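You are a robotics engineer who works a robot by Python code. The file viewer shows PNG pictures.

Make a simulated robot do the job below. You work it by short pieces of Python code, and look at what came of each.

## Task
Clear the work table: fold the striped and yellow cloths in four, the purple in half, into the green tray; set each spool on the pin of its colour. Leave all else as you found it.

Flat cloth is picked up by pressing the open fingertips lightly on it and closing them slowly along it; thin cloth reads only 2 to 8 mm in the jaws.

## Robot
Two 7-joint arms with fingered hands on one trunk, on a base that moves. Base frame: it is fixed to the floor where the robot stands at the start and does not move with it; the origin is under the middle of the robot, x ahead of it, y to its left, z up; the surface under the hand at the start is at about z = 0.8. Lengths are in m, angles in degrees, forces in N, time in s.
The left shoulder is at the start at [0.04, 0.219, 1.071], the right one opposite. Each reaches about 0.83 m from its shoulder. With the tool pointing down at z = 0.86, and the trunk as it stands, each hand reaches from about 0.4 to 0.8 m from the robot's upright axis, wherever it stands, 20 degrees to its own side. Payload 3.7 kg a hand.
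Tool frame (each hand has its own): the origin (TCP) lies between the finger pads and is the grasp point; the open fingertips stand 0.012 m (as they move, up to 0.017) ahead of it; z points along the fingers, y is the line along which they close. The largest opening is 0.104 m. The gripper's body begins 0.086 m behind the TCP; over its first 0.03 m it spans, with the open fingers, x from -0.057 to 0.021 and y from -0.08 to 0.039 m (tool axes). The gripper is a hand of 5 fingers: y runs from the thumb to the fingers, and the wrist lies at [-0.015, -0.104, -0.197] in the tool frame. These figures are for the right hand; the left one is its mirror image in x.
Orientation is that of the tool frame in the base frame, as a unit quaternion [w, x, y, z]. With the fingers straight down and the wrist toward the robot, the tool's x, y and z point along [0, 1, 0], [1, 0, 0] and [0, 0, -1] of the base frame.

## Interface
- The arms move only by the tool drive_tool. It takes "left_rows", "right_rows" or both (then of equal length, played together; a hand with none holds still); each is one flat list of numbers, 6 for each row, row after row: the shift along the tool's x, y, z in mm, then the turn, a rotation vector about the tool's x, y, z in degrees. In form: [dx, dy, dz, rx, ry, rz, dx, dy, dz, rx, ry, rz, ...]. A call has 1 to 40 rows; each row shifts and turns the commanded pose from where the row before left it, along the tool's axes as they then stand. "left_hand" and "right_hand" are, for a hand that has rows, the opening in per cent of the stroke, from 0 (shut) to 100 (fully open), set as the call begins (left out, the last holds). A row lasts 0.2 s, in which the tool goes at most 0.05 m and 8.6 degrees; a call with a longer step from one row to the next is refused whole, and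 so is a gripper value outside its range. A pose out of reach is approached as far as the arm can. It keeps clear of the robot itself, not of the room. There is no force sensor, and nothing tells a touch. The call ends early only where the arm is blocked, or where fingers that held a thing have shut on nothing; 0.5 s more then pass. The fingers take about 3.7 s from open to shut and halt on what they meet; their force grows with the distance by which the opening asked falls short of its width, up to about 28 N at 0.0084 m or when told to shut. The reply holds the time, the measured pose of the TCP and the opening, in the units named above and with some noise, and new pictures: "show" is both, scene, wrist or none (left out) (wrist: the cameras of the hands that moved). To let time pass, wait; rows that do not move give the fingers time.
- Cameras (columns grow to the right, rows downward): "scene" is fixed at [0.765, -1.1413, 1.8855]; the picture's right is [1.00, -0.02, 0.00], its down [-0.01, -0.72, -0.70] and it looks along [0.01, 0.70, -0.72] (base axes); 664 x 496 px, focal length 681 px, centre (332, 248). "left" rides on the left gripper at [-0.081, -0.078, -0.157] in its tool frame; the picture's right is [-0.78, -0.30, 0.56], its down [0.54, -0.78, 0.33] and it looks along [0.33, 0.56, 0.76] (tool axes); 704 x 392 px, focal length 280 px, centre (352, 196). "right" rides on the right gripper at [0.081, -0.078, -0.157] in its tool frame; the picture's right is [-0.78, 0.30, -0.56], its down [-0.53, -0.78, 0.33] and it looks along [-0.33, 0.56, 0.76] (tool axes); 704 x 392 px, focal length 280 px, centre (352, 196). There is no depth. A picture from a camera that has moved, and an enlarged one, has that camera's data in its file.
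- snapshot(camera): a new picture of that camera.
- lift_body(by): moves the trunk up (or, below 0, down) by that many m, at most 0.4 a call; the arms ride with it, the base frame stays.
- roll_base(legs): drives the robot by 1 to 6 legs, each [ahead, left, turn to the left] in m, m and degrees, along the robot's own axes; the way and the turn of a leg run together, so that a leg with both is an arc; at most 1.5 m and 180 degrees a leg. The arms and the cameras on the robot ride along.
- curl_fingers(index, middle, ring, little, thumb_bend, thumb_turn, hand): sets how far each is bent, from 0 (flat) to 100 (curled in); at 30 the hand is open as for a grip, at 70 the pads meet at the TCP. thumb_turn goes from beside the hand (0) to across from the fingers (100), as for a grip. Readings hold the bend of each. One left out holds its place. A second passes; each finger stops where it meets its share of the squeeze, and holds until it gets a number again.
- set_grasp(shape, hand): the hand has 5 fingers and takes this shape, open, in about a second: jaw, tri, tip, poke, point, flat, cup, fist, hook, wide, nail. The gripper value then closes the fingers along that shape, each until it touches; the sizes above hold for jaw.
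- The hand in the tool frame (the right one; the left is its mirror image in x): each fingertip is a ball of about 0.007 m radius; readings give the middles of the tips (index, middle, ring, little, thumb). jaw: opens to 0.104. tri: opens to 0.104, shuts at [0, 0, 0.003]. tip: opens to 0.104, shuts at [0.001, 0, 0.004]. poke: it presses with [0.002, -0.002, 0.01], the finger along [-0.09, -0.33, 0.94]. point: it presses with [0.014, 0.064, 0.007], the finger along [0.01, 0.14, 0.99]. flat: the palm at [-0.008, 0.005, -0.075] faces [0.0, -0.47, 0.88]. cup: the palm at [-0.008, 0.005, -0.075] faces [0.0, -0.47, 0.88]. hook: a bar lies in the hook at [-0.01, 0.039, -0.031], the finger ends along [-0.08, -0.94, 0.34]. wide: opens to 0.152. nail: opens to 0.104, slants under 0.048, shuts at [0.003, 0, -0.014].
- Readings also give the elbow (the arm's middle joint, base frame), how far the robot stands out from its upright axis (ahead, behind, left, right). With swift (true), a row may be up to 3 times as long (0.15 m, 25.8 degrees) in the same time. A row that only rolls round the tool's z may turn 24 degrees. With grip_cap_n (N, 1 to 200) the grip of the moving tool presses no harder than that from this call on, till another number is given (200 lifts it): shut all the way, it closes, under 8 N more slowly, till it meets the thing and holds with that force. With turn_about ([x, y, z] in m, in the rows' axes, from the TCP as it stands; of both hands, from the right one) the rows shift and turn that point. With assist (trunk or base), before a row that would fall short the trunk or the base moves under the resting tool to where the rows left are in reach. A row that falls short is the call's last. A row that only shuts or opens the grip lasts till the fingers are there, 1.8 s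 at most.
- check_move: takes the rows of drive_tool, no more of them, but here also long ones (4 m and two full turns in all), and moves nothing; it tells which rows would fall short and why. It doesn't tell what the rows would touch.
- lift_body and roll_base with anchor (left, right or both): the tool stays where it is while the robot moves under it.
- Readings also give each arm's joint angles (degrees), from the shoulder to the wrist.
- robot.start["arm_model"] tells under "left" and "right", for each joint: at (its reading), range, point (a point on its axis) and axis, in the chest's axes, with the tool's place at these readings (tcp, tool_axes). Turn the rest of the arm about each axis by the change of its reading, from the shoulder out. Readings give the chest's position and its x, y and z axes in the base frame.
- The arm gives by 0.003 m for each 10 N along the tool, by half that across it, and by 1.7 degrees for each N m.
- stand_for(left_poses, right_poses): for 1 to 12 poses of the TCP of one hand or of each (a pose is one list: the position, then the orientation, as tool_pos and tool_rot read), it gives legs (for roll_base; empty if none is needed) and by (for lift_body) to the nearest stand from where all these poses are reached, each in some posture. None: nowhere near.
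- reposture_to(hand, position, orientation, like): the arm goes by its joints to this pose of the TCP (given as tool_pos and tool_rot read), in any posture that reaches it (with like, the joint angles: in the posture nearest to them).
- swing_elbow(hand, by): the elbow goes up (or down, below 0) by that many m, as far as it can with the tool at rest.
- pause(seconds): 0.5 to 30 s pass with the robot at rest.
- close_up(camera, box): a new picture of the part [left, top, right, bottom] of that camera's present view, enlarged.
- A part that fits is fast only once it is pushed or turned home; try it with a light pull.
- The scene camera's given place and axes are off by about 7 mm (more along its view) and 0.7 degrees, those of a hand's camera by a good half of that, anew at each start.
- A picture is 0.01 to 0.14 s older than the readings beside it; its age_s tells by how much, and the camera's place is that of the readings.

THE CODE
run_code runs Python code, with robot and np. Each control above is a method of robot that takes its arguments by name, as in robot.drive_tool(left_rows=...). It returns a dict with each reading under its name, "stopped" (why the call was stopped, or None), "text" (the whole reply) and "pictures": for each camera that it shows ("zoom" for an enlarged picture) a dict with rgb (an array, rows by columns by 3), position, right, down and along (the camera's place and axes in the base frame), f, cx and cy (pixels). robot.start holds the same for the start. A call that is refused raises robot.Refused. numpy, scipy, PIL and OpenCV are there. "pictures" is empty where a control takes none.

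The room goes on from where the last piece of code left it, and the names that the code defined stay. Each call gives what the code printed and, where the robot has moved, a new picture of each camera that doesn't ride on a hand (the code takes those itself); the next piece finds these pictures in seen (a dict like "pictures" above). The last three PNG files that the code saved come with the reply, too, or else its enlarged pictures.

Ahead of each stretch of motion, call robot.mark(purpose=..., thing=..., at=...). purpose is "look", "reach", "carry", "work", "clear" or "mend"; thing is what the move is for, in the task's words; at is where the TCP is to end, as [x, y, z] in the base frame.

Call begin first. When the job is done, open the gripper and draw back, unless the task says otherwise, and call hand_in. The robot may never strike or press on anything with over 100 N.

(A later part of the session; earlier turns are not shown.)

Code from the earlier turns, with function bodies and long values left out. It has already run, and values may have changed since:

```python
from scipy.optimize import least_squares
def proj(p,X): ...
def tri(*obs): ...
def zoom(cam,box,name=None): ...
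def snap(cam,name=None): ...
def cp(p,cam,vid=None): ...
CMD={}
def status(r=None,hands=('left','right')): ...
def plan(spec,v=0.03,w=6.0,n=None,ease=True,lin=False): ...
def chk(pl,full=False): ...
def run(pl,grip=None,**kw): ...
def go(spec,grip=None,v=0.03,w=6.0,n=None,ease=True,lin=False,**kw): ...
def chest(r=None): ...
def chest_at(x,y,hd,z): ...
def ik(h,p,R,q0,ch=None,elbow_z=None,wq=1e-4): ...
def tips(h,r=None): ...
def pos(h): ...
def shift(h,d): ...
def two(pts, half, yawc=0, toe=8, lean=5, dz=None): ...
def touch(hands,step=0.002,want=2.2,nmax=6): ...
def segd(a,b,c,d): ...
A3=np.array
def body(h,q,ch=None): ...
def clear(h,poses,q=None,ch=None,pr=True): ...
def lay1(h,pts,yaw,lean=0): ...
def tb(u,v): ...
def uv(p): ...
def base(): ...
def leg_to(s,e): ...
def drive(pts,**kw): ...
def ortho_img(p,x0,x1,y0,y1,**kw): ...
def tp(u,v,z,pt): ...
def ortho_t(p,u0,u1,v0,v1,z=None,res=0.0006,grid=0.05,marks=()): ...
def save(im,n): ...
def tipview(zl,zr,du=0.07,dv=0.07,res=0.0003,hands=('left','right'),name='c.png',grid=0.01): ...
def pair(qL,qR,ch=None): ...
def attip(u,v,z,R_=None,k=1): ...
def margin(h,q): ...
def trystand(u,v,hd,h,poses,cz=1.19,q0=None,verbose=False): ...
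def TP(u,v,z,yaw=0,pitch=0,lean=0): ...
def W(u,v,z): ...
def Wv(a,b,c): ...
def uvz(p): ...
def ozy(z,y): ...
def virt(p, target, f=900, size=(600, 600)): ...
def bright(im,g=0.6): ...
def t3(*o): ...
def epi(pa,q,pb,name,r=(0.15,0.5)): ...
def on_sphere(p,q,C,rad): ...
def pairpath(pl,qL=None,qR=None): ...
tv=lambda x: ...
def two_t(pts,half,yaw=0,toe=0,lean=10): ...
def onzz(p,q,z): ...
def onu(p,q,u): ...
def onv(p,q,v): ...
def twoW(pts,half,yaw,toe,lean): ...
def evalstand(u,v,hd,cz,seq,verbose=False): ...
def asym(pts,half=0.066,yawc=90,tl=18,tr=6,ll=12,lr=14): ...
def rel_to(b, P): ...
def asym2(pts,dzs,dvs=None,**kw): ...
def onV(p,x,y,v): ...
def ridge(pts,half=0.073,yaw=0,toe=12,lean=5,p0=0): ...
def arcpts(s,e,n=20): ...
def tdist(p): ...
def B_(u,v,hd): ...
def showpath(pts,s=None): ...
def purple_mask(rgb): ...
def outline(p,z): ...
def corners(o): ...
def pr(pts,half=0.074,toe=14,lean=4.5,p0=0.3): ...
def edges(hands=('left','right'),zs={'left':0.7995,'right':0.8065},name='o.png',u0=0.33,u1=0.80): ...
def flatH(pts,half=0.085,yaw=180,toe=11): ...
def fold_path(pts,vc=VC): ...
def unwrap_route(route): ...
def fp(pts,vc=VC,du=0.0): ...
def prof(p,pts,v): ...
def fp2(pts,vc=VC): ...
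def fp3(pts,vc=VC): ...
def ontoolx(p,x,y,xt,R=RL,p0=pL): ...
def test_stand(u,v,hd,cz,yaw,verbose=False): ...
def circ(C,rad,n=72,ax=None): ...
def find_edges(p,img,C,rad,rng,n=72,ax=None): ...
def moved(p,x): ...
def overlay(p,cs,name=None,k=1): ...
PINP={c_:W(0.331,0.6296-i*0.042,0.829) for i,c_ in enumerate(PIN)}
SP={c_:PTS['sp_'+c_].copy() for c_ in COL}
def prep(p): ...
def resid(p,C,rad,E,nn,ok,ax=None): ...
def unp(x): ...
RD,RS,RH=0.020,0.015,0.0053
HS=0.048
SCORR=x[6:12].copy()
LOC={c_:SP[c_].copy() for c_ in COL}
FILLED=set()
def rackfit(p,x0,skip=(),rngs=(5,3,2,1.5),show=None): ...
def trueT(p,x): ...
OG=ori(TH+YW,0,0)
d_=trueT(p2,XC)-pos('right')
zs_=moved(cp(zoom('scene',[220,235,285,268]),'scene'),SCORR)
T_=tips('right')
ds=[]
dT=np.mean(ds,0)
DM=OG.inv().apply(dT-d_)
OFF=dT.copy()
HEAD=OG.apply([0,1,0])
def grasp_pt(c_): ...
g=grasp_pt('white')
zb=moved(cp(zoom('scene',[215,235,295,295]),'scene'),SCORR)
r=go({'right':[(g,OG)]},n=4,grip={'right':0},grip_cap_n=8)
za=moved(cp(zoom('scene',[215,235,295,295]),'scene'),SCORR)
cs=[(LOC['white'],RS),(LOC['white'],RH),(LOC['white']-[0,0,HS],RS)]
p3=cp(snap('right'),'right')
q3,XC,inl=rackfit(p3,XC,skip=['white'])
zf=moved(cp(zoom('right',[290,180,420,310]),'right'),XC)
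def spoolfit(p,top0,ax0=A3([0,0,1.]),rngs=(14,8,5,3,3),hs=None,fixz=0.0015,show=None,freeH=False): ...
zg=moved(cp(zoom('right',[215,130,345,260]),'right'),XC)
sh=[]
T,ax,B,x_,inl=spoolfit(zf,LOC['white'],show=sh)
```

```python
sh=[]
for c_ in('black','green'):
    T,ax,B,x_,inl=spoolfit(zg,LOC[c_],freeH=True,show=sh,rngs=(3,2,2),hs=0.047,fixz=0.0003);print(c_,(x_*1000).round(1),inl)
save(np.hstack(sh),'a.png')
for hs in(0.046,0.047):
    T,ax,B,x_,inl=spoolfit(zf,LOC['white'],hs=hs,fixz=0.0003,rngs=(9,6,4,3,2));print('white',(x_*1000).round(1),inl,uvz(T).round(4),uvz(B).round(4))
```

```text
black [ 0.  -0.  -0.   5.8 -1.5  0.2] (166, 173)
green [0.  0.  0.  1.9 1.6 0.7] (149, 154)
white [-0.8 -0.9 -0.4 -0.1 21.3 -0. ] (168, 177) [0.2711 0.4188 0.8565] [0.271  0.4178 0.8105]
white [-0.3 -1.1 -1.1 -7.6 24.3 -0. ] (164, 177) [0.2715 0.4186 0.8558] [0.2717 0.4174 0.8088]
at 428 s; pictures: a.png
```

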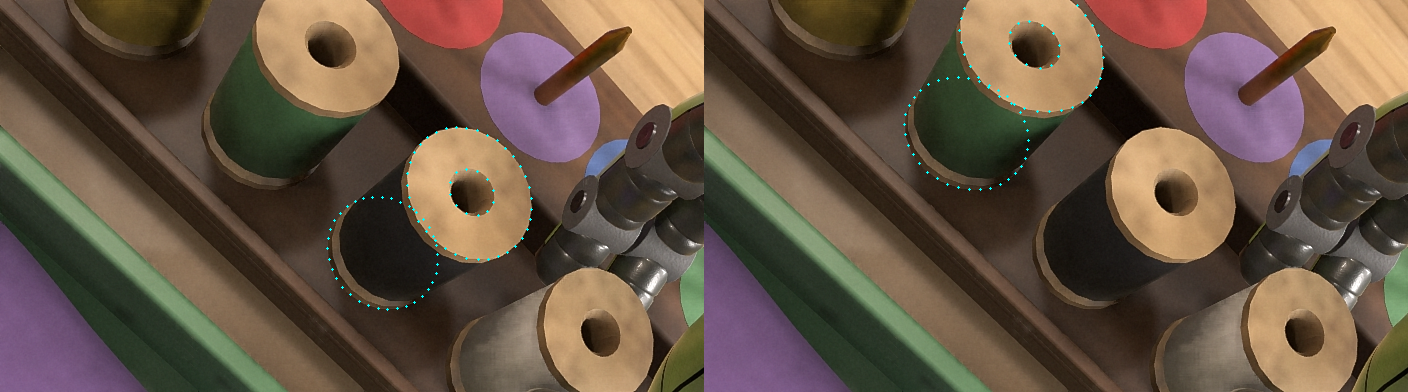

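```python
HS=0.046
T,ax,B,x_,inl=spoolfit(zf,LOC['white'],fixz=0.0003,rngs=(9,6,4,3,2))
HOLD=dict(T=T-pos('right'),B=B-pos('right'),ax=ax)
def carry_plan(c_,zb=0.8735):
    p0=CMD['right'][0];tgt=A3([*PINP[c_][:2],zb])-HOLD['B']
    zt=0.890-HOLD['B'][2];d=tgt-p0;d[2]=0
    a=p0+[0,0,0.045];b=A3([*(p0+0.12*d)[:2],zt-0.004]);c=A3([*(p0+0.5*d)[:2],zt+0.003]);e=A3([*(p0+0.93*d)[:2],zt-0.003])
    return plan({'right':[(q,OG) for q in(a,b,c,e,tgt)]},v=0.03),tgt
pl,tgt=carry_plan('white');chk(pl);clear('right',pl['right']);print(len(pl['right']))
robot.mark(purpose='carry',thing='white spool',at=[float(x) for x in tgt-[0,0,0.043]])
r=run(pl);status(hands=['right'])
def look_pin(c_):
    global XC
    p=cp(snap('right'),'right');q,XCn,inl=rackfit(p,XC,skip=[c_]);print('rack',inl,(XCn[:3]*1000).round(1),np.degrees(XCn[3:]).round(2))
    dcor=trueT(p,XCn)-trueT(p,XC);XC=XCn
    zf=moved(cp(zoom('right',[270,180,400,310]),'right'),XC);sh=[]
    T,ax,B,x_,inl=spoolfit(zf,pos('right')+HOLD['T']+dcor,HOLD['ax'],fixz=0.0003,rngs=(9,6,4,3,2))
    print('spool',(x_*1000).round(1),inl,'tilt',np.degrees(np.arccos(ax[2])).round(1),'bottom-pin mm (u,v,z)',((uvz(B)-uvz(PINP[c_]+[0,0,0.0394]))*1000).round(1))
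    cs=[(T,RS,ax),(T,RH,ax),(B,RS,ax),(PINP[c_],RD),(PINP[c_]+[0,0,0.0394],0),(PINP[c_],0.003)]
    c0=proj(moved(cp(snap('scene'),'scene'),SCORR),B);zs=moved(cp(zoom('scene',[c0[0]-42,c0[1]-33,c0[0]+42,c0[1]+30]),'scene'),SCORR)
    save(np.hstack([np.pad(overlay(zf,cs),((0,104),(0,0),(0,0))),overlay(zs,cs)]),'a.png')
    return T,ax,B
T,ax,B=look_pin('white');snap('right','b.png');
```

```text
check: every row is in reach
right fingertips at the last pose, as now bent (base frame): [[0.683, 0.068, 0.914], [0.688, 0.05, 0.914], [0.67, 0.027, 0.982], [0.674, 0.017, 0.987], [0.65, 0.046, 0.915]]
right min clearance (np.float64(0.074), 'cam', 'rod', 11) lowest 0.983 ik err 0.0 end q [ 86.  30. -73.  68.  50. -82.  58.] elbow [ 0.502 -0.275  1.056]
12
t 431.0 stopped None base [0.0182, -0.223, 41.8] chest z 1.0687
  right [0.6674 0.0532 0.9189] err mm [-1.2  0.5  1.1] deg [-0.2  0.1 -0. ] w 0.0227 bend [61.0, 62.0, 100.0, 100.0, 62.0, 100.0] 
     q [86.6, 30.2, -73.8, 69.4, 50.5, -83.1, 58.4] elbow [0.5031, -0.2759, 1.058]
rack (603, 719) [-2.3  0.9 -2.8] [-0.25 -0.09  0.72]
spool [-0.8  0.5  1.9 19.  -9.3  0. ] (168, 175) tilt 1.3 bottom-pin mm (u,v,z) [-2.5  1.9  8.1]
at 431 s; pictures: scene, a.png, b.png
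```

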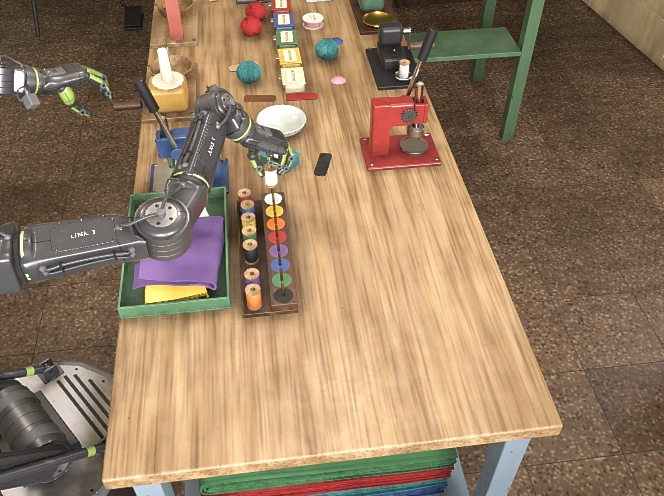

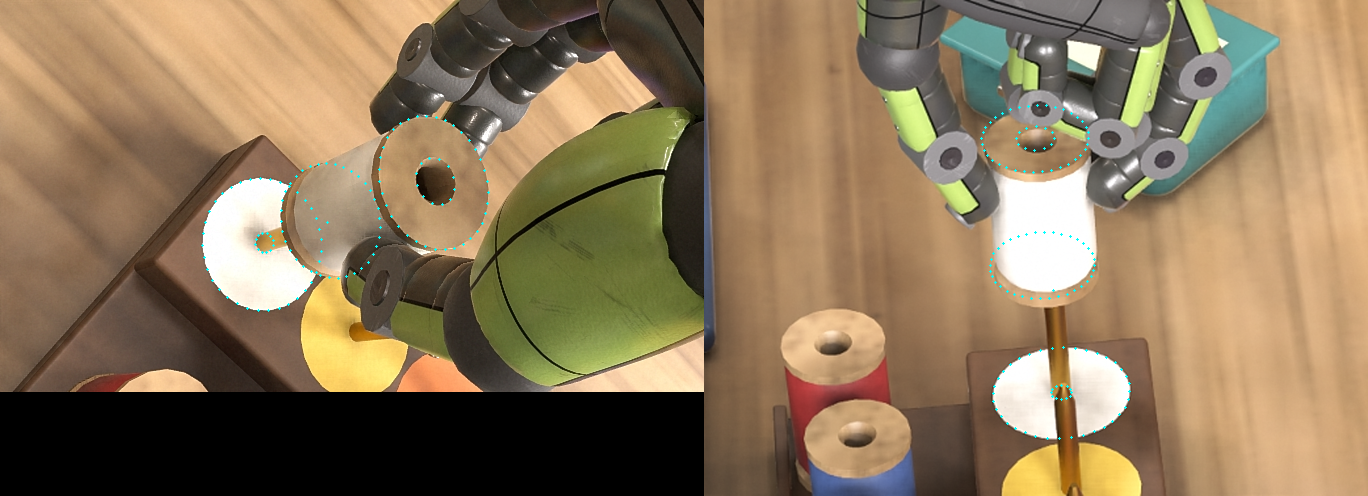

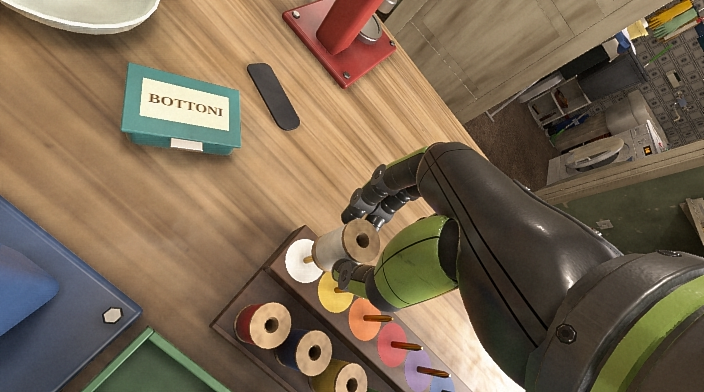

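```python
def spoolfit2(ps,top0,ax0,rngs=(2.6,1.8,1.2,0.8,0.6),freeH=False):
    imgs=[prep(p) for p in ps];x=np.zeros(6)
    ks=[p['f']/((top0-p['position'])@p['along'])/1000 for p in ps]   # px per mm
    def geo(x):
        ax=ax0+A3([x[3],x[4],0]);ax=ax/np.linalg.norm(ax);T=top0+x[:3];return T,ax,T-(HS+x[5])*ax
    for rng in rngs:
        T,ax,B=geo(x);Es=[]
        for p,img,k in zip(ps,imgs,ks):
            w=p['position']-T;w=w-(w@ax)*ax;w/=np.linalg.norm(w);EE=[]
            for j,(C,rad) in enumerate([(T,RS),(T,RH),(B,RS)]):
                E,nn,ok=find_edges(p,img,C,rad,min(rng,1.3 if j==2 else 9)*k,ax=ax);side=(circ(C,1,72,ax)-C)@w
                if j==2: ok&=side>0.25
                if j==0 and rng>1.3: ok&=side<0.3
                EE.append((E,nn,ok))
            Es.append(EE)
        def f(y):
            T,ax,B=geo(y)
            return np.concatenate([resid(p,C,rad,*e,ax=ax)/k*4 for p,k,EE in zip(ps,ks,Es) for (C,rad),e in zip([(T,RS),(T,RH),(B,RS)],EE)]+[y[:3]/0.002,y[3:5]/0.03,[y[5]/(0.002 if freeH else 1e-5)]])
        s=least_squares(f,x,loss='cauchy',f_scale=max(0.7,rng*0.8),x_scale=[.002,.002,.002,.03,.03,.002]);x=s.x
    return (*geo(x),x,(int((np.abs(s.fun)<1).sum()),len(s.fun)))
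def look_pin(c_,freeH=False,name='a.png'):
    global XC
    p=cp(snap('right'),'right');q,XCn,inl=rackfit(p,XC,skip=[c_]);print('rack',inl,(XCn[:3]*1000).round(1),np.degrees(XCn[3:]).round(2))
    XC=XCn;T0_=pos('right')+HOLD['T']+trueT(p,XC)-pos('right')-HOLD['cor']
    zf=moved(cp(zoom('right',[270,180,400,310]),'right'),XC)
    c0=proj(moved(cp(snap('scene'),'scene'),SCORR),T0_-[0,0,HS]);zs=moved(cp(zoom('scene',[c0[0]-42,c0[1]-33,c0[0]+42,c0[1]+30]),'scene'),SCORR)
    T,ax,B,x_,inl=spoolfit2([zf,zs],T0_,HOLD['ax'],freeH=freeH)
    print('spool',(x_*1000).round(1),inl,'tilt',np.degrees(np.arccos(ax[2])).round(1),'bottom-pin mm (u,v,z)',((uvz(B)-uvz(PINP[c_]+[0,0,0.0394]))*1000).round(1),'top',((uv(T)-uv(PINP[c_]))*1000).round(1))
    cs=[(T,RS,ax),(T,RH,ax),(B,RS,ax),(PINP[c_],RD),(PINP[c_]+[0,0,0.0394],0),(PINP[c_],0.003)]
    save(np.hstack([np.pad(overlay(zf,cs),((0,104),(0,0),(0,0))),overlay(zs,cs)]),name)
    return T,ax,B
HOLD['cor']=A3([-0.0017,0.0013,-0.0024]);HS=0.047
T,ax,B=look_pin('white',True)
```

```text
rack (601, 719) [-2.4  0.9 -2.8] [-0.25 -0.12  0.73]
spool [-0.3  0.2  1.2  2.1  0.8  1. ] (308, 329) tilt 1.3 bottom-pin mm (u,v,z) [-1.3  1.   5.4] top [-1.1  2.1]
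at 431 s; pictures: a.png
```

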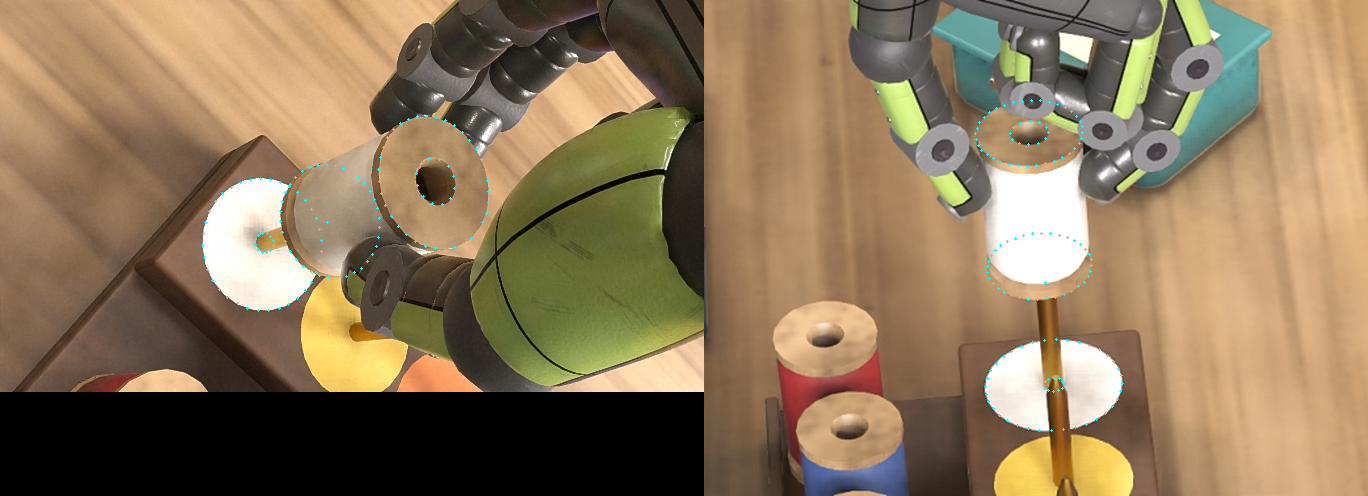

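```python
HS=0.048
def insert(c_,T,B):
    m=0.6*B+0.4*T;d=PINP[c_]-m;d[2]=0
    p=0.5*(pos('right')+CMD['right'][0])+d;drop=B[2]-0.829-0.0006
    r=go({'right':[(p-[0,0,0.003],OG),(p-[0,0,0.016],OG),(p-[0,0,drop],OG)]},n=6,lin=True)
    e=(pos('right')-CMD['right'][0])*1000;print('seated? err',e.round(1),r['stopped'],r['right_grip_width']);return e
e=insert('white',T,B)
HOLD['T']=T-(A3([0.6674,0.0532,0.9189]));HOLD['cor']=trueT(cp(snap('right'),'right'),XC)-pos('right')
T,ax,B=look_pin('white')
```

```text
seated? err [-1.4 -0.2  0.6] None 0.0227
rack (513, 642) [-2.4  0.7 -2.8] [-0.26 -0.09  0.76]
spool [-0.5  0.1 -0.1 -3.2 -5.1 -0. ] (296, 323) tilt 0.9 bottom-pin mm (u,v,z) [ -1.1  -0.6 -38.8] top [-1.2  0.2]
at 432 s; pictures: scene, a.png
```

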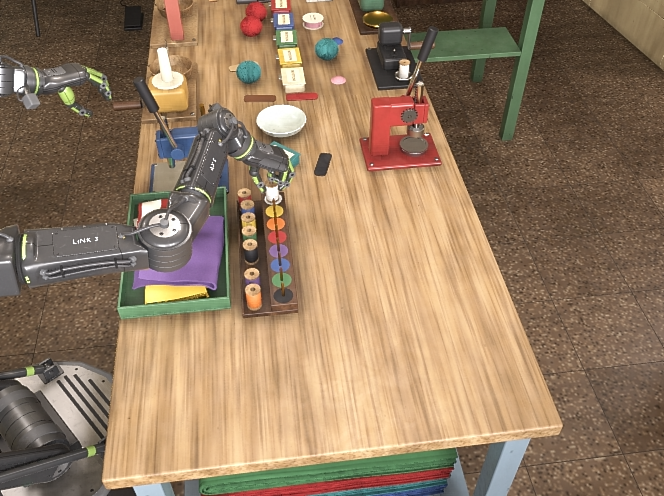

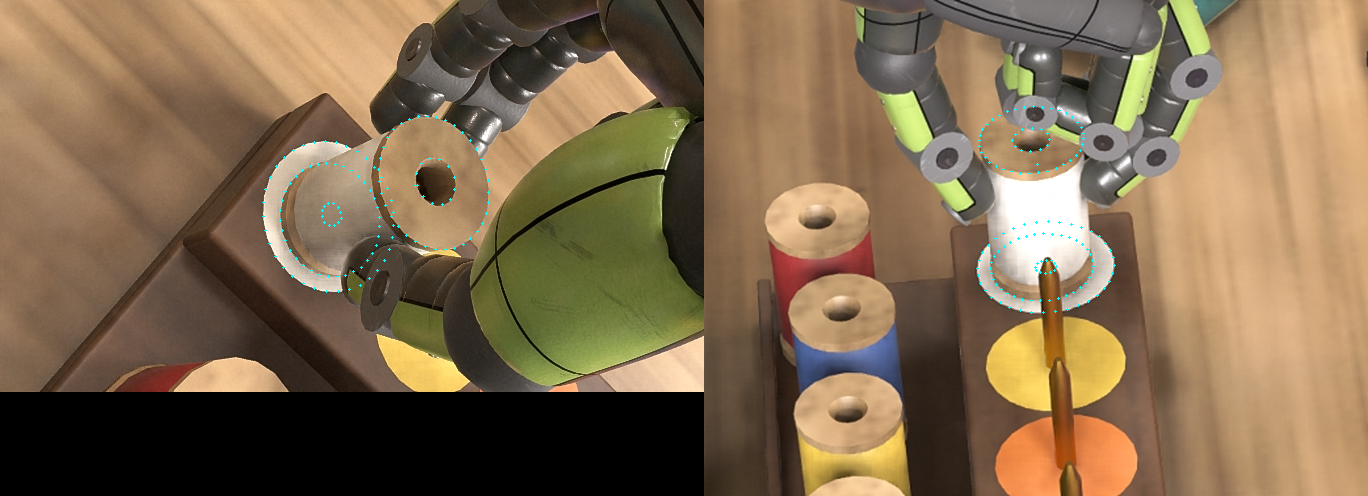

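```python
FILLED.add('white')
AIM=Wv(0.0008,0.0009,0)
def to_next(prev,c_):
    p0=CMD['right'][0].copy();g=grasp_pt(c_)+AIM;d=g-p0;d[2]=0;zt=0.908
    robot.mark(purpose='clear',thing=prev+' spool',at=[float(x) for x in (*p0[:2],zt)])
    r=go({'right':[(p0,OG)]},n=3,grip={'right':38})
    wp=[A3([*p0[:2],zt-0.008]),A3([*(p0+0.18*d)[:2],zt+0.002]),A3([*(p0+0.82*d)[:2],zt+0.001]),A3([*g[:2],zt-0.012]),g]
    pl=plan({'right':[(q,OG) for q in wp]},v=0.026)
    robot.mark(purpose='reach',thing=c_+' spool',at=[float(x) for x in g])
    r=run(pl);print('at spool err',((pos('right')-CMD['right'][0])*1000).round(1),r['stopped'],r['right_grip_width'],len(pl['right']));return r
def grip_spool(c_):
    global XC
    r=go({'right':[CMD['right']]},n=3,grip={'right':0},grip_cap_n=8)
    p=cp(snap('right'),'right');q,XC,inl=rackfit(p,XC,skip=[c_])
    zf=moved(cp(zoom('right',[280,180,410,310]),'right'),XC);sh=[]
    T,ax,B,x_,inl2=spoolfit(zf,LOC[c_],fixz=0.0001,rngs=(9,6,4,3,2),hs=0.047,show=sh);save(sh[0],'b.png')
    print('grip w',r['right_grip_width'],'rack',inl,'moved mm',((uvz(T)-uvz(LOC[c_]))*1000).round(1),'tilt',np.degrees(np.arccos(ax[2])).round(1),inl2)
    HOLD.update(T=T-pos('right'),B=T-HS*ax-pos('right'),ax=ax,cor=trueT(p,XC)-pos('right'));return r
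def carry(c_):
    pl,tgt=carry_plan(c_)
    robot.mark(purpose='carry',thing=c_+' spool',at=[float(x) for x in tgt-[0,0,0.044]])
    r=run(pl);print('above pin err',((pos('right')-CMD['right'][0])*1000).round(1),r['stopped'],r['right_grip_width'],len(pl['right']));return r
r=to_next('white','blue')
ok=not r['stopped'] and np.abs(pos('right')-CMD['right'][0]).max()<0.003
if ok:
    r=grip_spool('blue')
    if 0.019<r['right_grip_width']<0.028 and np.degrees(np.arccos(HOLD['ax'][2]))<4:
        carry('blue');T,ax,B=look_pin('blue')
```

```text
at spool err [-1.4 -0.5  0.8] None 0.0395 8
grip w 0.0238 rack (488, 606) moved mm [ 0.9 -0.7 -0. ] tilt 0.5 (157, 176)
above pin err [ 0.  -0.8  0.3] None 0.0231 11
rack (1079, 1213) [-1.4  1.2 -2.6] [-0.29  0.12  0.72]
spool [ -0.7   0.2   0.3  10.8 -12.1  -0. ] (247, 310) tilt 1.1 bottom-pin mm (u,v,z) [-0.6  0.4  5.8] top [ 0.2 -0. ]
at 441 s; pictures: scene, b.png, a.png
```

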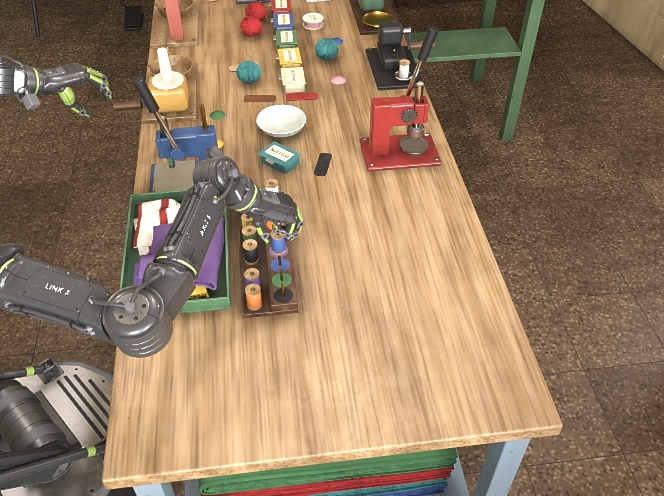

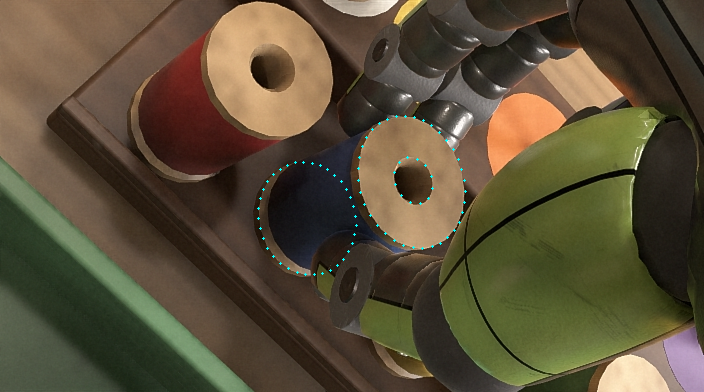

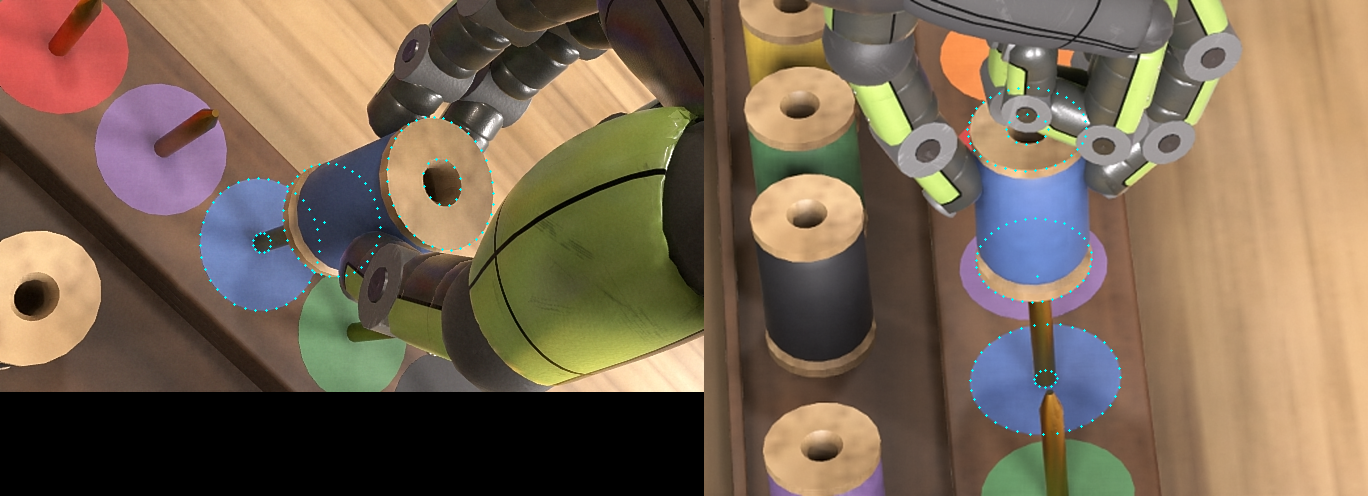

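```python
def step(prev,nxt):
    global T,ax,B
    e=insert(prev,T,B)
    T,ax,B=look_pin(prev,name='c.png')
    if abs(B[2]-0.829)>0.003 or np.linalg.norm((B-PINP[prev])[:2])>0.003 or e[2]>2.5: print('NOT SEATED');return
    FILLED.add(prev)
    if nxt is None: return
    r=to_next(prev,nxt)
    if r['stopped'] or np.abs(pos('right')-CMD['right'][0]).max()>0.003: print('approach off');return
    r=grip_spool(nxt)
    if not(0.019<r['right_grip_width']<0.028 and np.degrees(np.arccos(HOLD['ax'][2]))<4): print('grip off');return
    carry(nxt);T,ax,B=look_pin(nxt)
step('blue','yellow')
```

```text
seated? err [-0.1 -0.9  0.4] None 0.022
rack (950, 1085) [-1.5  1.1 -2.5] [-0.32  0.15  0.72]
spool [-1.7 -0.   0.4 -6.1 -6.5 -0. ] (268, 315) tilt 0.1 bottom-pin mm (u,v,z) [ -0.8  -1.  -38.5] top [-0.8 -1. ]
at spool err [-0.4 -0.9  1.1] None 0.0406 11
grip w 0.0227 rack (462, 562) moved mm [-2.6 -0.5 -0. ] tilt 2.1 (157, 177)
above pin err [-0.4  0.5  0.8] None 0.0231 7
rack (413, 471) [-1.5  1.2 -2.6] [-0.29  0.06  0.74]
spool [ -0.3  -0.2   0.3  20.7 -13.   -0. ] (294, 330) tilt 0.9 bottom-pin mm (u,v,z) [-1.   1.3  6.5] top [-1.2  2. ]
at 450 s; pictures: scene, c.png, b.png, a.png
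```

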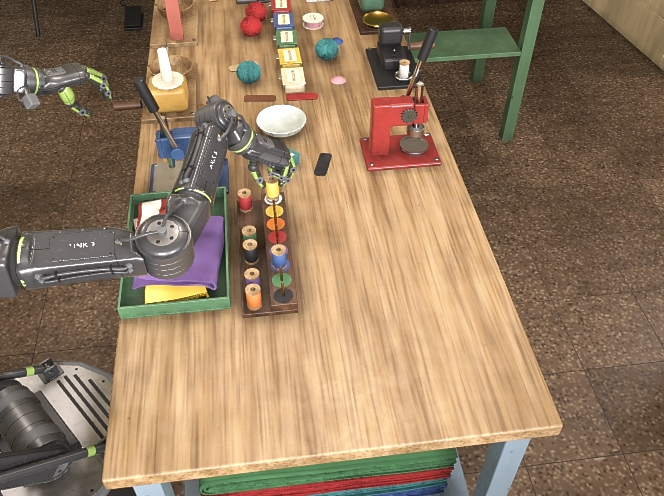

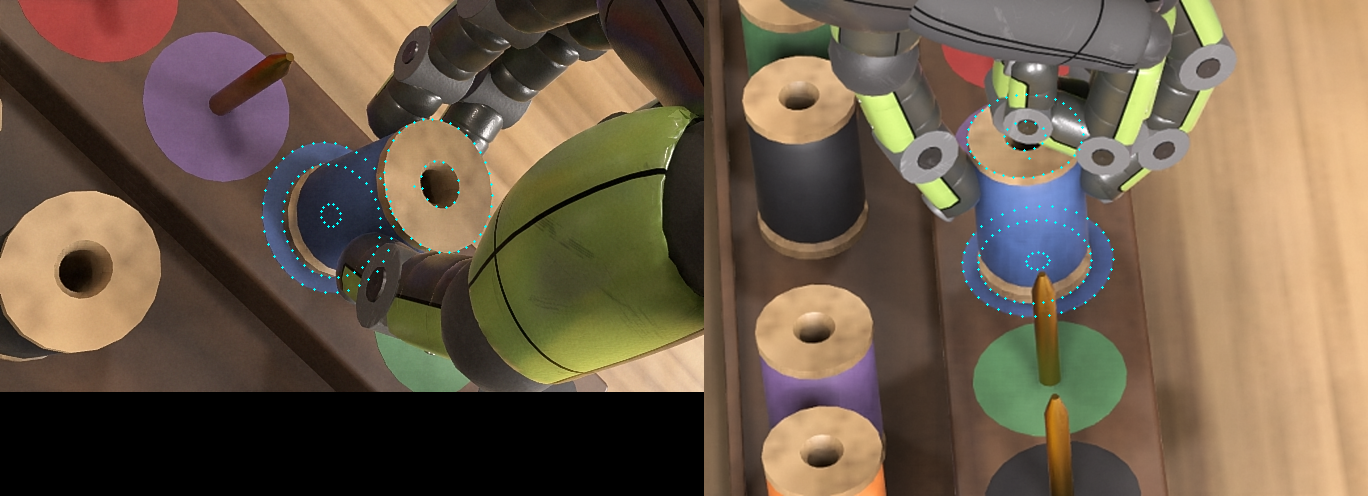

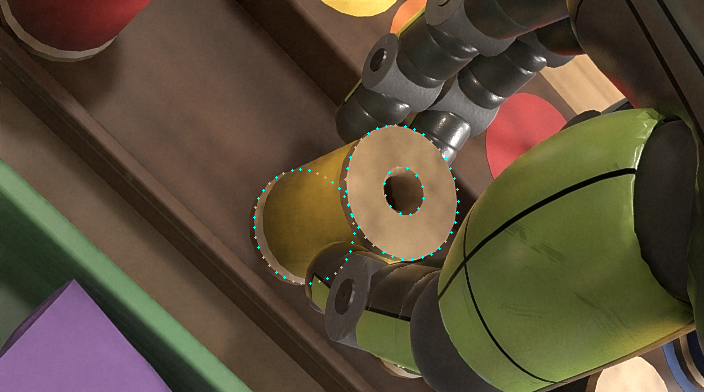

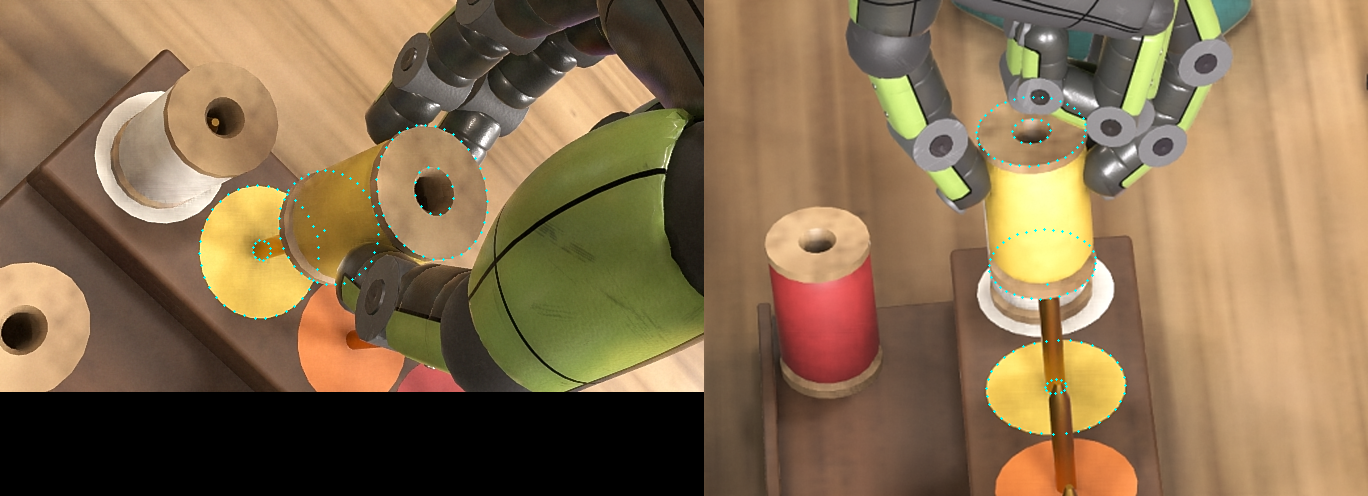

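```python
step('yellow','orange')
```

```text
seated? err [-0.6 -0.5  0.4] None 0.0231
rack (325, 391) [-2.1  0.7 -2.5] [-0.23  0.05  0.74]
spool [ -0.1  -0.4   0.1  20.4 -18.1   0. ] (318, 336) tilt 0.6 bottom-pin mm (u,v,z) [ -0.8  -1.1 -38.9] top [-1.  -0.6]
at spool err [-0.3  0.3  0.2] None 0.0395 16
grip w 0.022 rack (655, 723) moved mm [-1.2 -1.5 -0. ] tilt 1.3 (153, 174)
above pin err [-0.6 -0.9  0.2] None 0.022 12
rack (519, 613) [-1.9  1.6 -3. ] [-0.36  0.02  0.74]
spool [-0.4  0.4  1.  19.7 -5.7 -0. ] (261, 339) tilt 0.5 bottom-pin mm (u,v,z) [-1.8  0.6  5.8] top [-1.6  1. ]
at 463 s; pictures: scene, c.png, b.png, a.png
```

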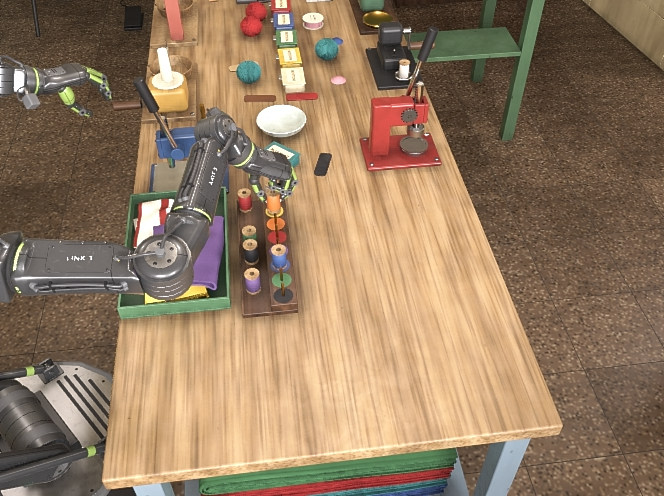

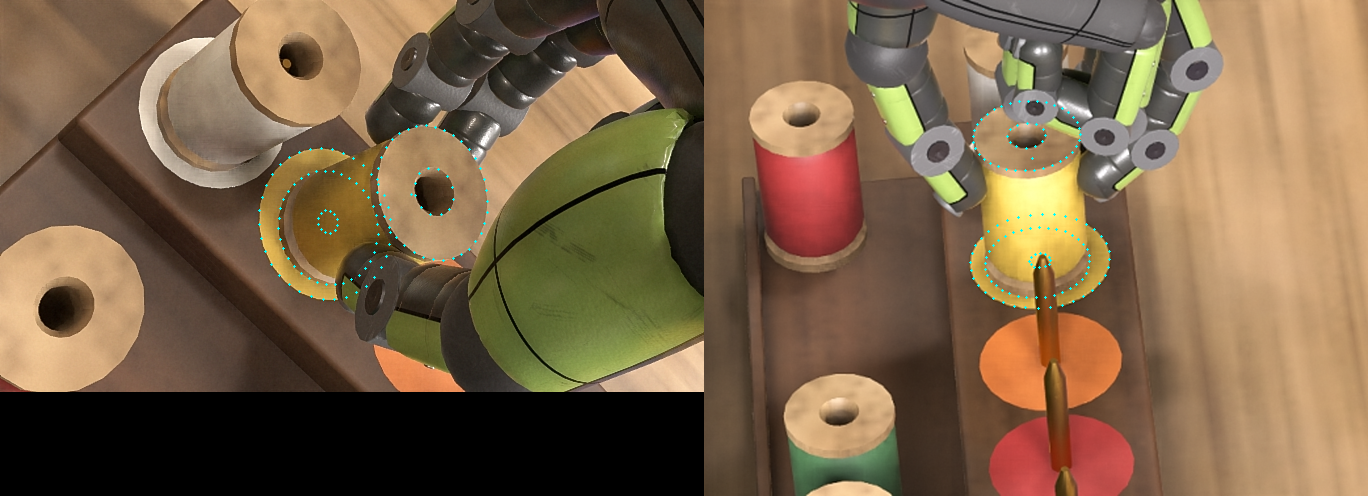

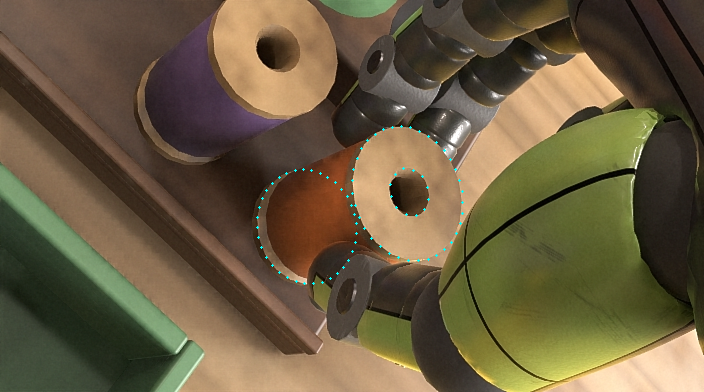

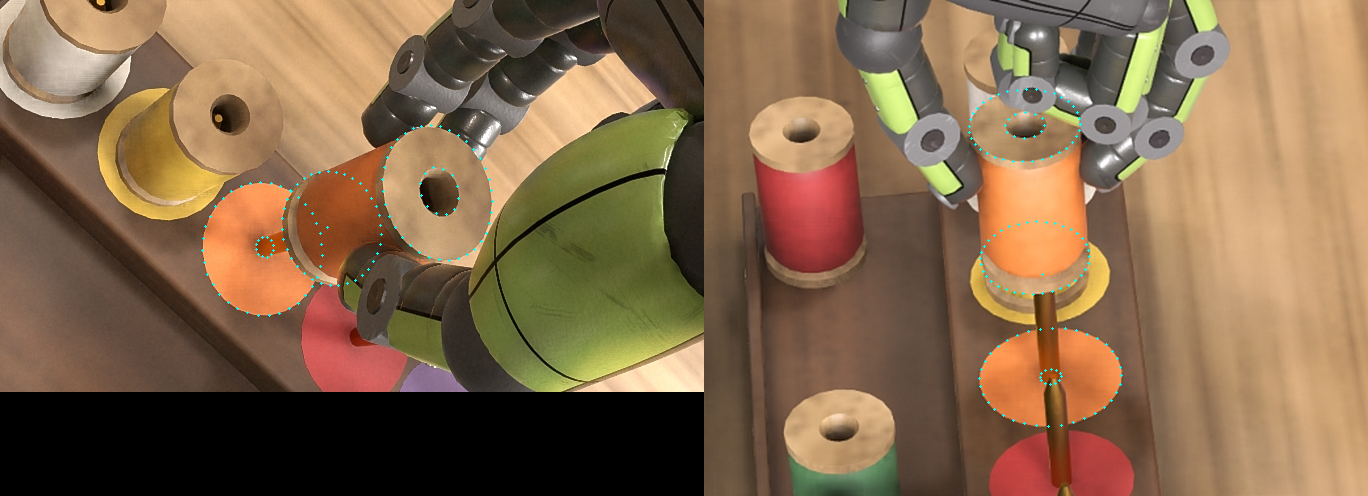

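```python
def carry_plan(c_,zb=0.8735):
    p0=CMD['right'][0];tgt=A3([*PINP[c_][:2],zb])-HOLD['B']+Wv(0.0012,-0.0005,0)
    zt=0.891-HOLD['B'][2];d=tgt-p0;d[2]=0
    a=p0+[0,0,0.048];b=A3([*(p0+0.12*d)[:2],zt-0.003]);c=A3([*(p0+0.5*d)[:2],zt+0.003]);e=A3([*(p0+0.95*d)[:2],zt-0.003])
    return plan({'right':[(q,OG) for q in(a,b,c,e,tgt)]},v=0.027),tgt
step('orange','black')
```

```text
seated? err [-0.1 -0.5  0.7] None 0.0206
rack (434, 510) [-2.   1.2 -2.9] [-0.33  0.02  0.74]
spool [ -1.1   0.2   0.3  -0.8 -13.2  -0. ] (278, 324) tilt 1.1 bottom-pin mm (u,v,z) [  0.3  -0.4 -38.8] top [-0.5 -0.3]
at spool err [-0.2 -0.3  0.3] None 0.0385 9
grip w 0.0234 rack (529, 593) moved mm [ 0.8 -2.1 -1.2] tilt 1.1 (163, 176)
above pin err [-0.6  0.7  0.5] None 0.0224 10
rack (496, 557) [-0.7  1.2 -2.2] [-0.29  0.19  0.67]
spool [ -1.5   0.    1.2   2.3 -12.2   0. ] (289, 315) tilt 0.5 bottom-pin mm (u,v,z) [0.1 1.  7. ] top [0.4 1.3]
at 474 s; pictures: scene, c.png, b.png, a.png
```

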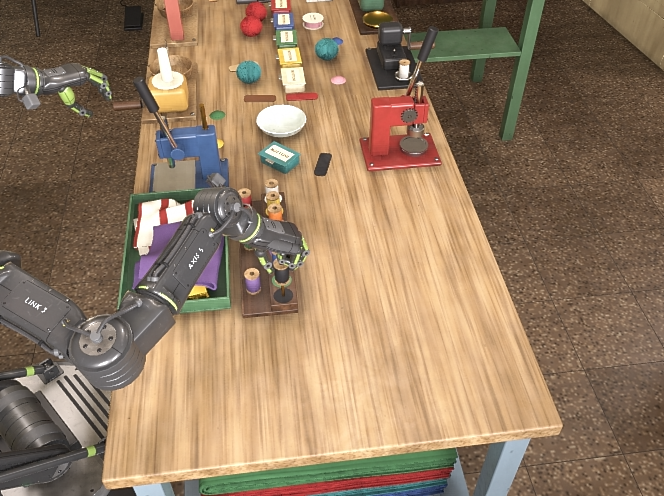

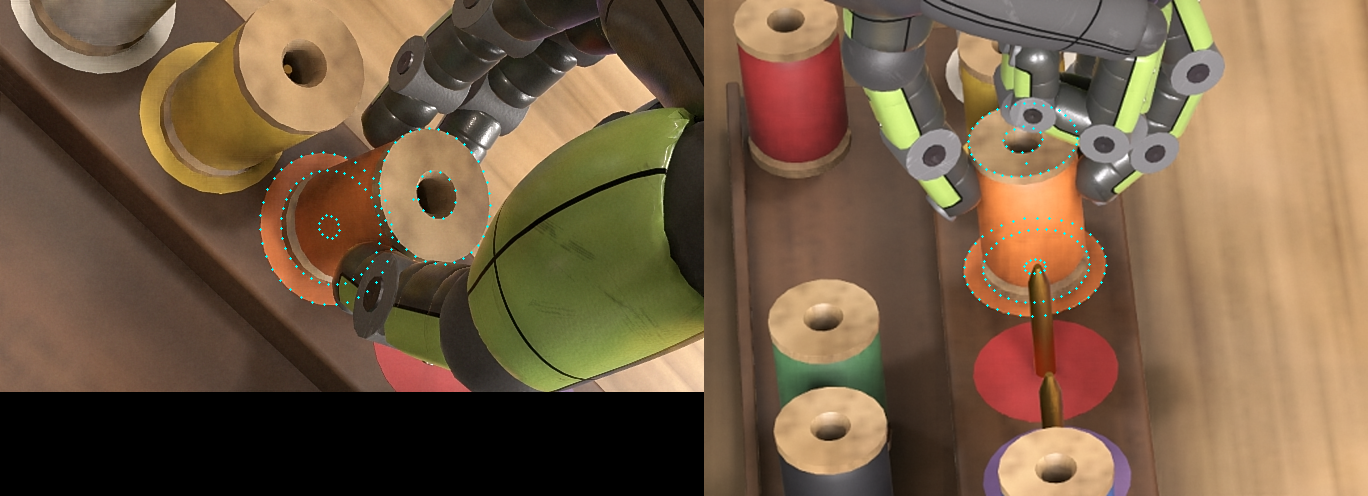

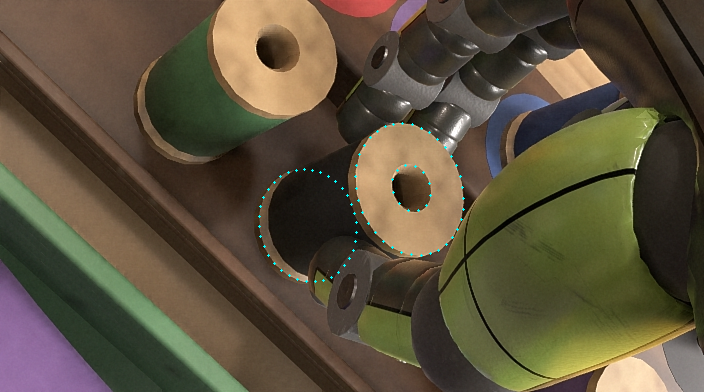

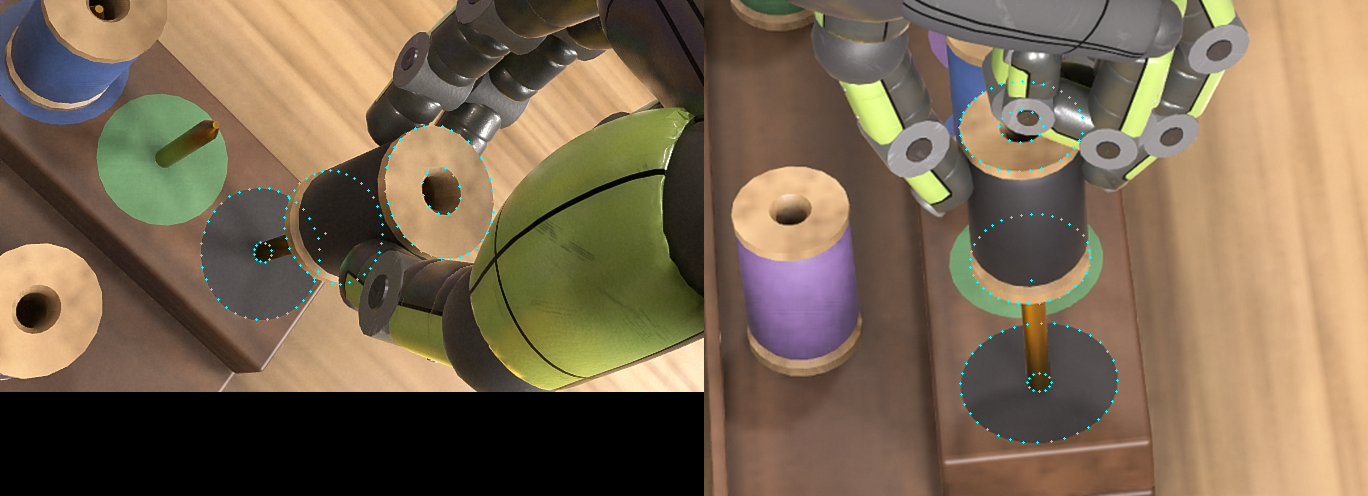

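```python
step('black','purple')
```

```text
seated? err [-0.6  0.9  0.8] None 0.0224
rack (504, 557) [-1.   1.  -2.2] [-0.31  0.23  0.69]
spool [ -1.3   0.1   1.5   1.7 -11.   -0. ] (270, 297) tilt 0.5 bottom-pin mm (u,v,z) [ -0.6   0.3 -37.9] top [-0.4  0.7]
at spool err [-0.8  0.8  0.7] None 0.0388 8
grip w 0.021 rack (300, 341) moved mm [-0.7 -1.1 -0. ] tilt 0.7 (156, 174)
above pin err [-1.  -0.1  0.8] None 0.021 9
rack (416, 481) [-1.4  1.2 -2.7] [-0.28  0.12  0.73]
spool [-0.1  0.5  0.1 20.9 -7.9 -0. ] (289, 326) tilt 0.6 bottom-pin mm (u,v,z) [-0.3  0.9  5.7] top [0.  0.6]
at 484 s; pictures: scene, c.png, b.png, a.png
```

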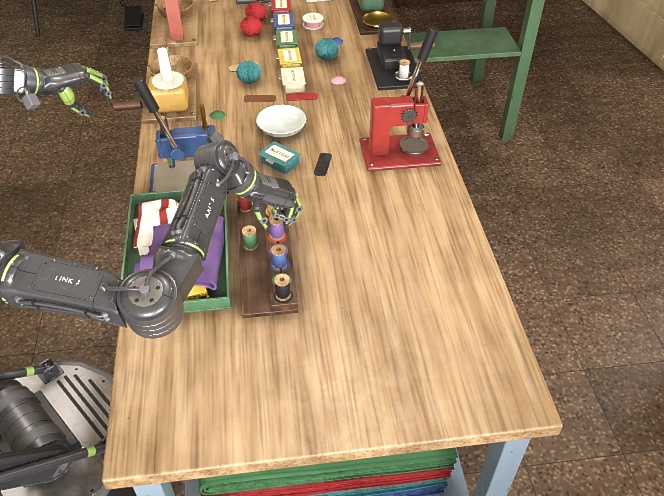

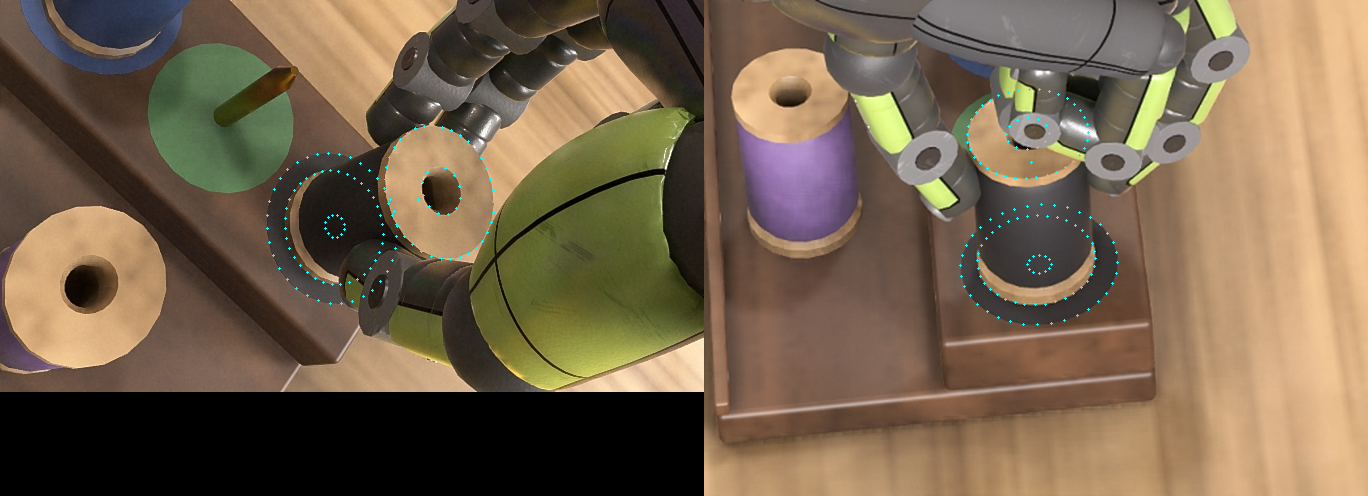

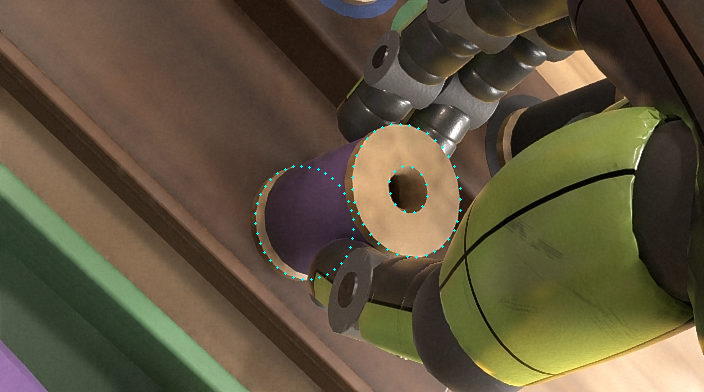

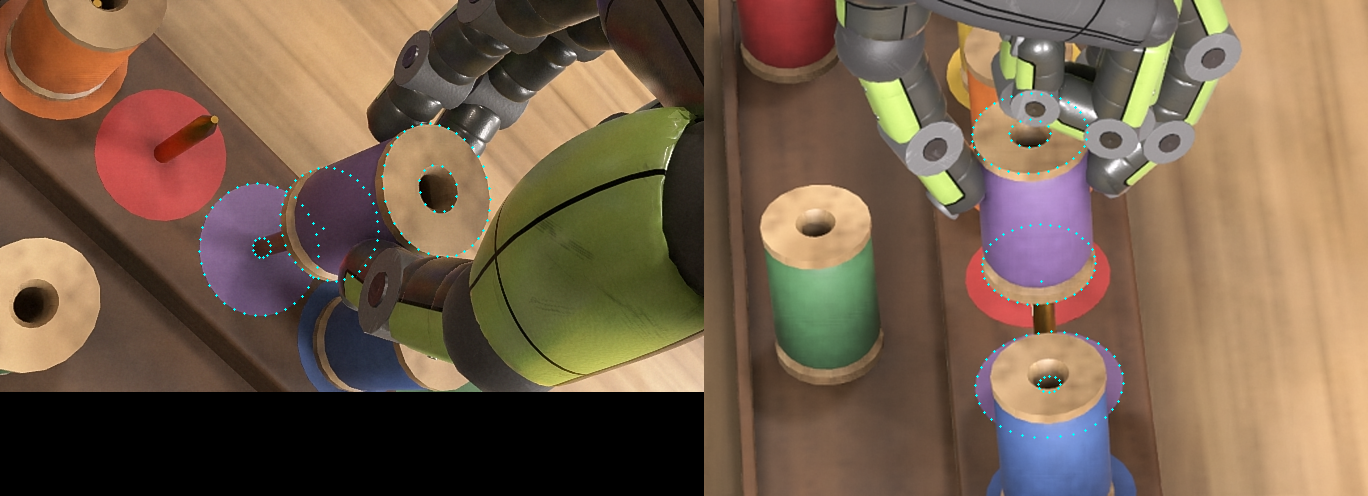

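```python
step('purple','green')
```

```text
seated? err [-0.6  0.1  0.4] None 0.021
rack (417, 475) [-1.8  1.2 -2.9] [-0.29  0.07  0.71]
spool [-0.  -0.1  0.4 18.5 -7.5 -0. ] (276, 319) tilt 0.5 bottom-pin mm (u,v,z) [ -0.4  -0.5 -38.7] top [-0.2 -0.8]
at spool err [-0.3  0.5  0.2] None 0.0381 8
grip w 0.0213 rack (188, 223) moved mm [-1.  -0.5 -0. ] tilt 1.0 (149, 178)
above pin err [-0.6 -0.1  0.2] None 0.0213 10
rack (129, 142) [-1.4  0.8 -2.8] [-0.21  0.04  0.75]
spool [-0.   0.2  0.1 19.9 -4.6 -0. ] (240, 304) tilt 0.4 bottom-pin mm (u,v,z) [ 0.5 -0.   5.6] top [0.7 0.1]
at 494 s; pictures: scene, c.png, b.png, a.png
```

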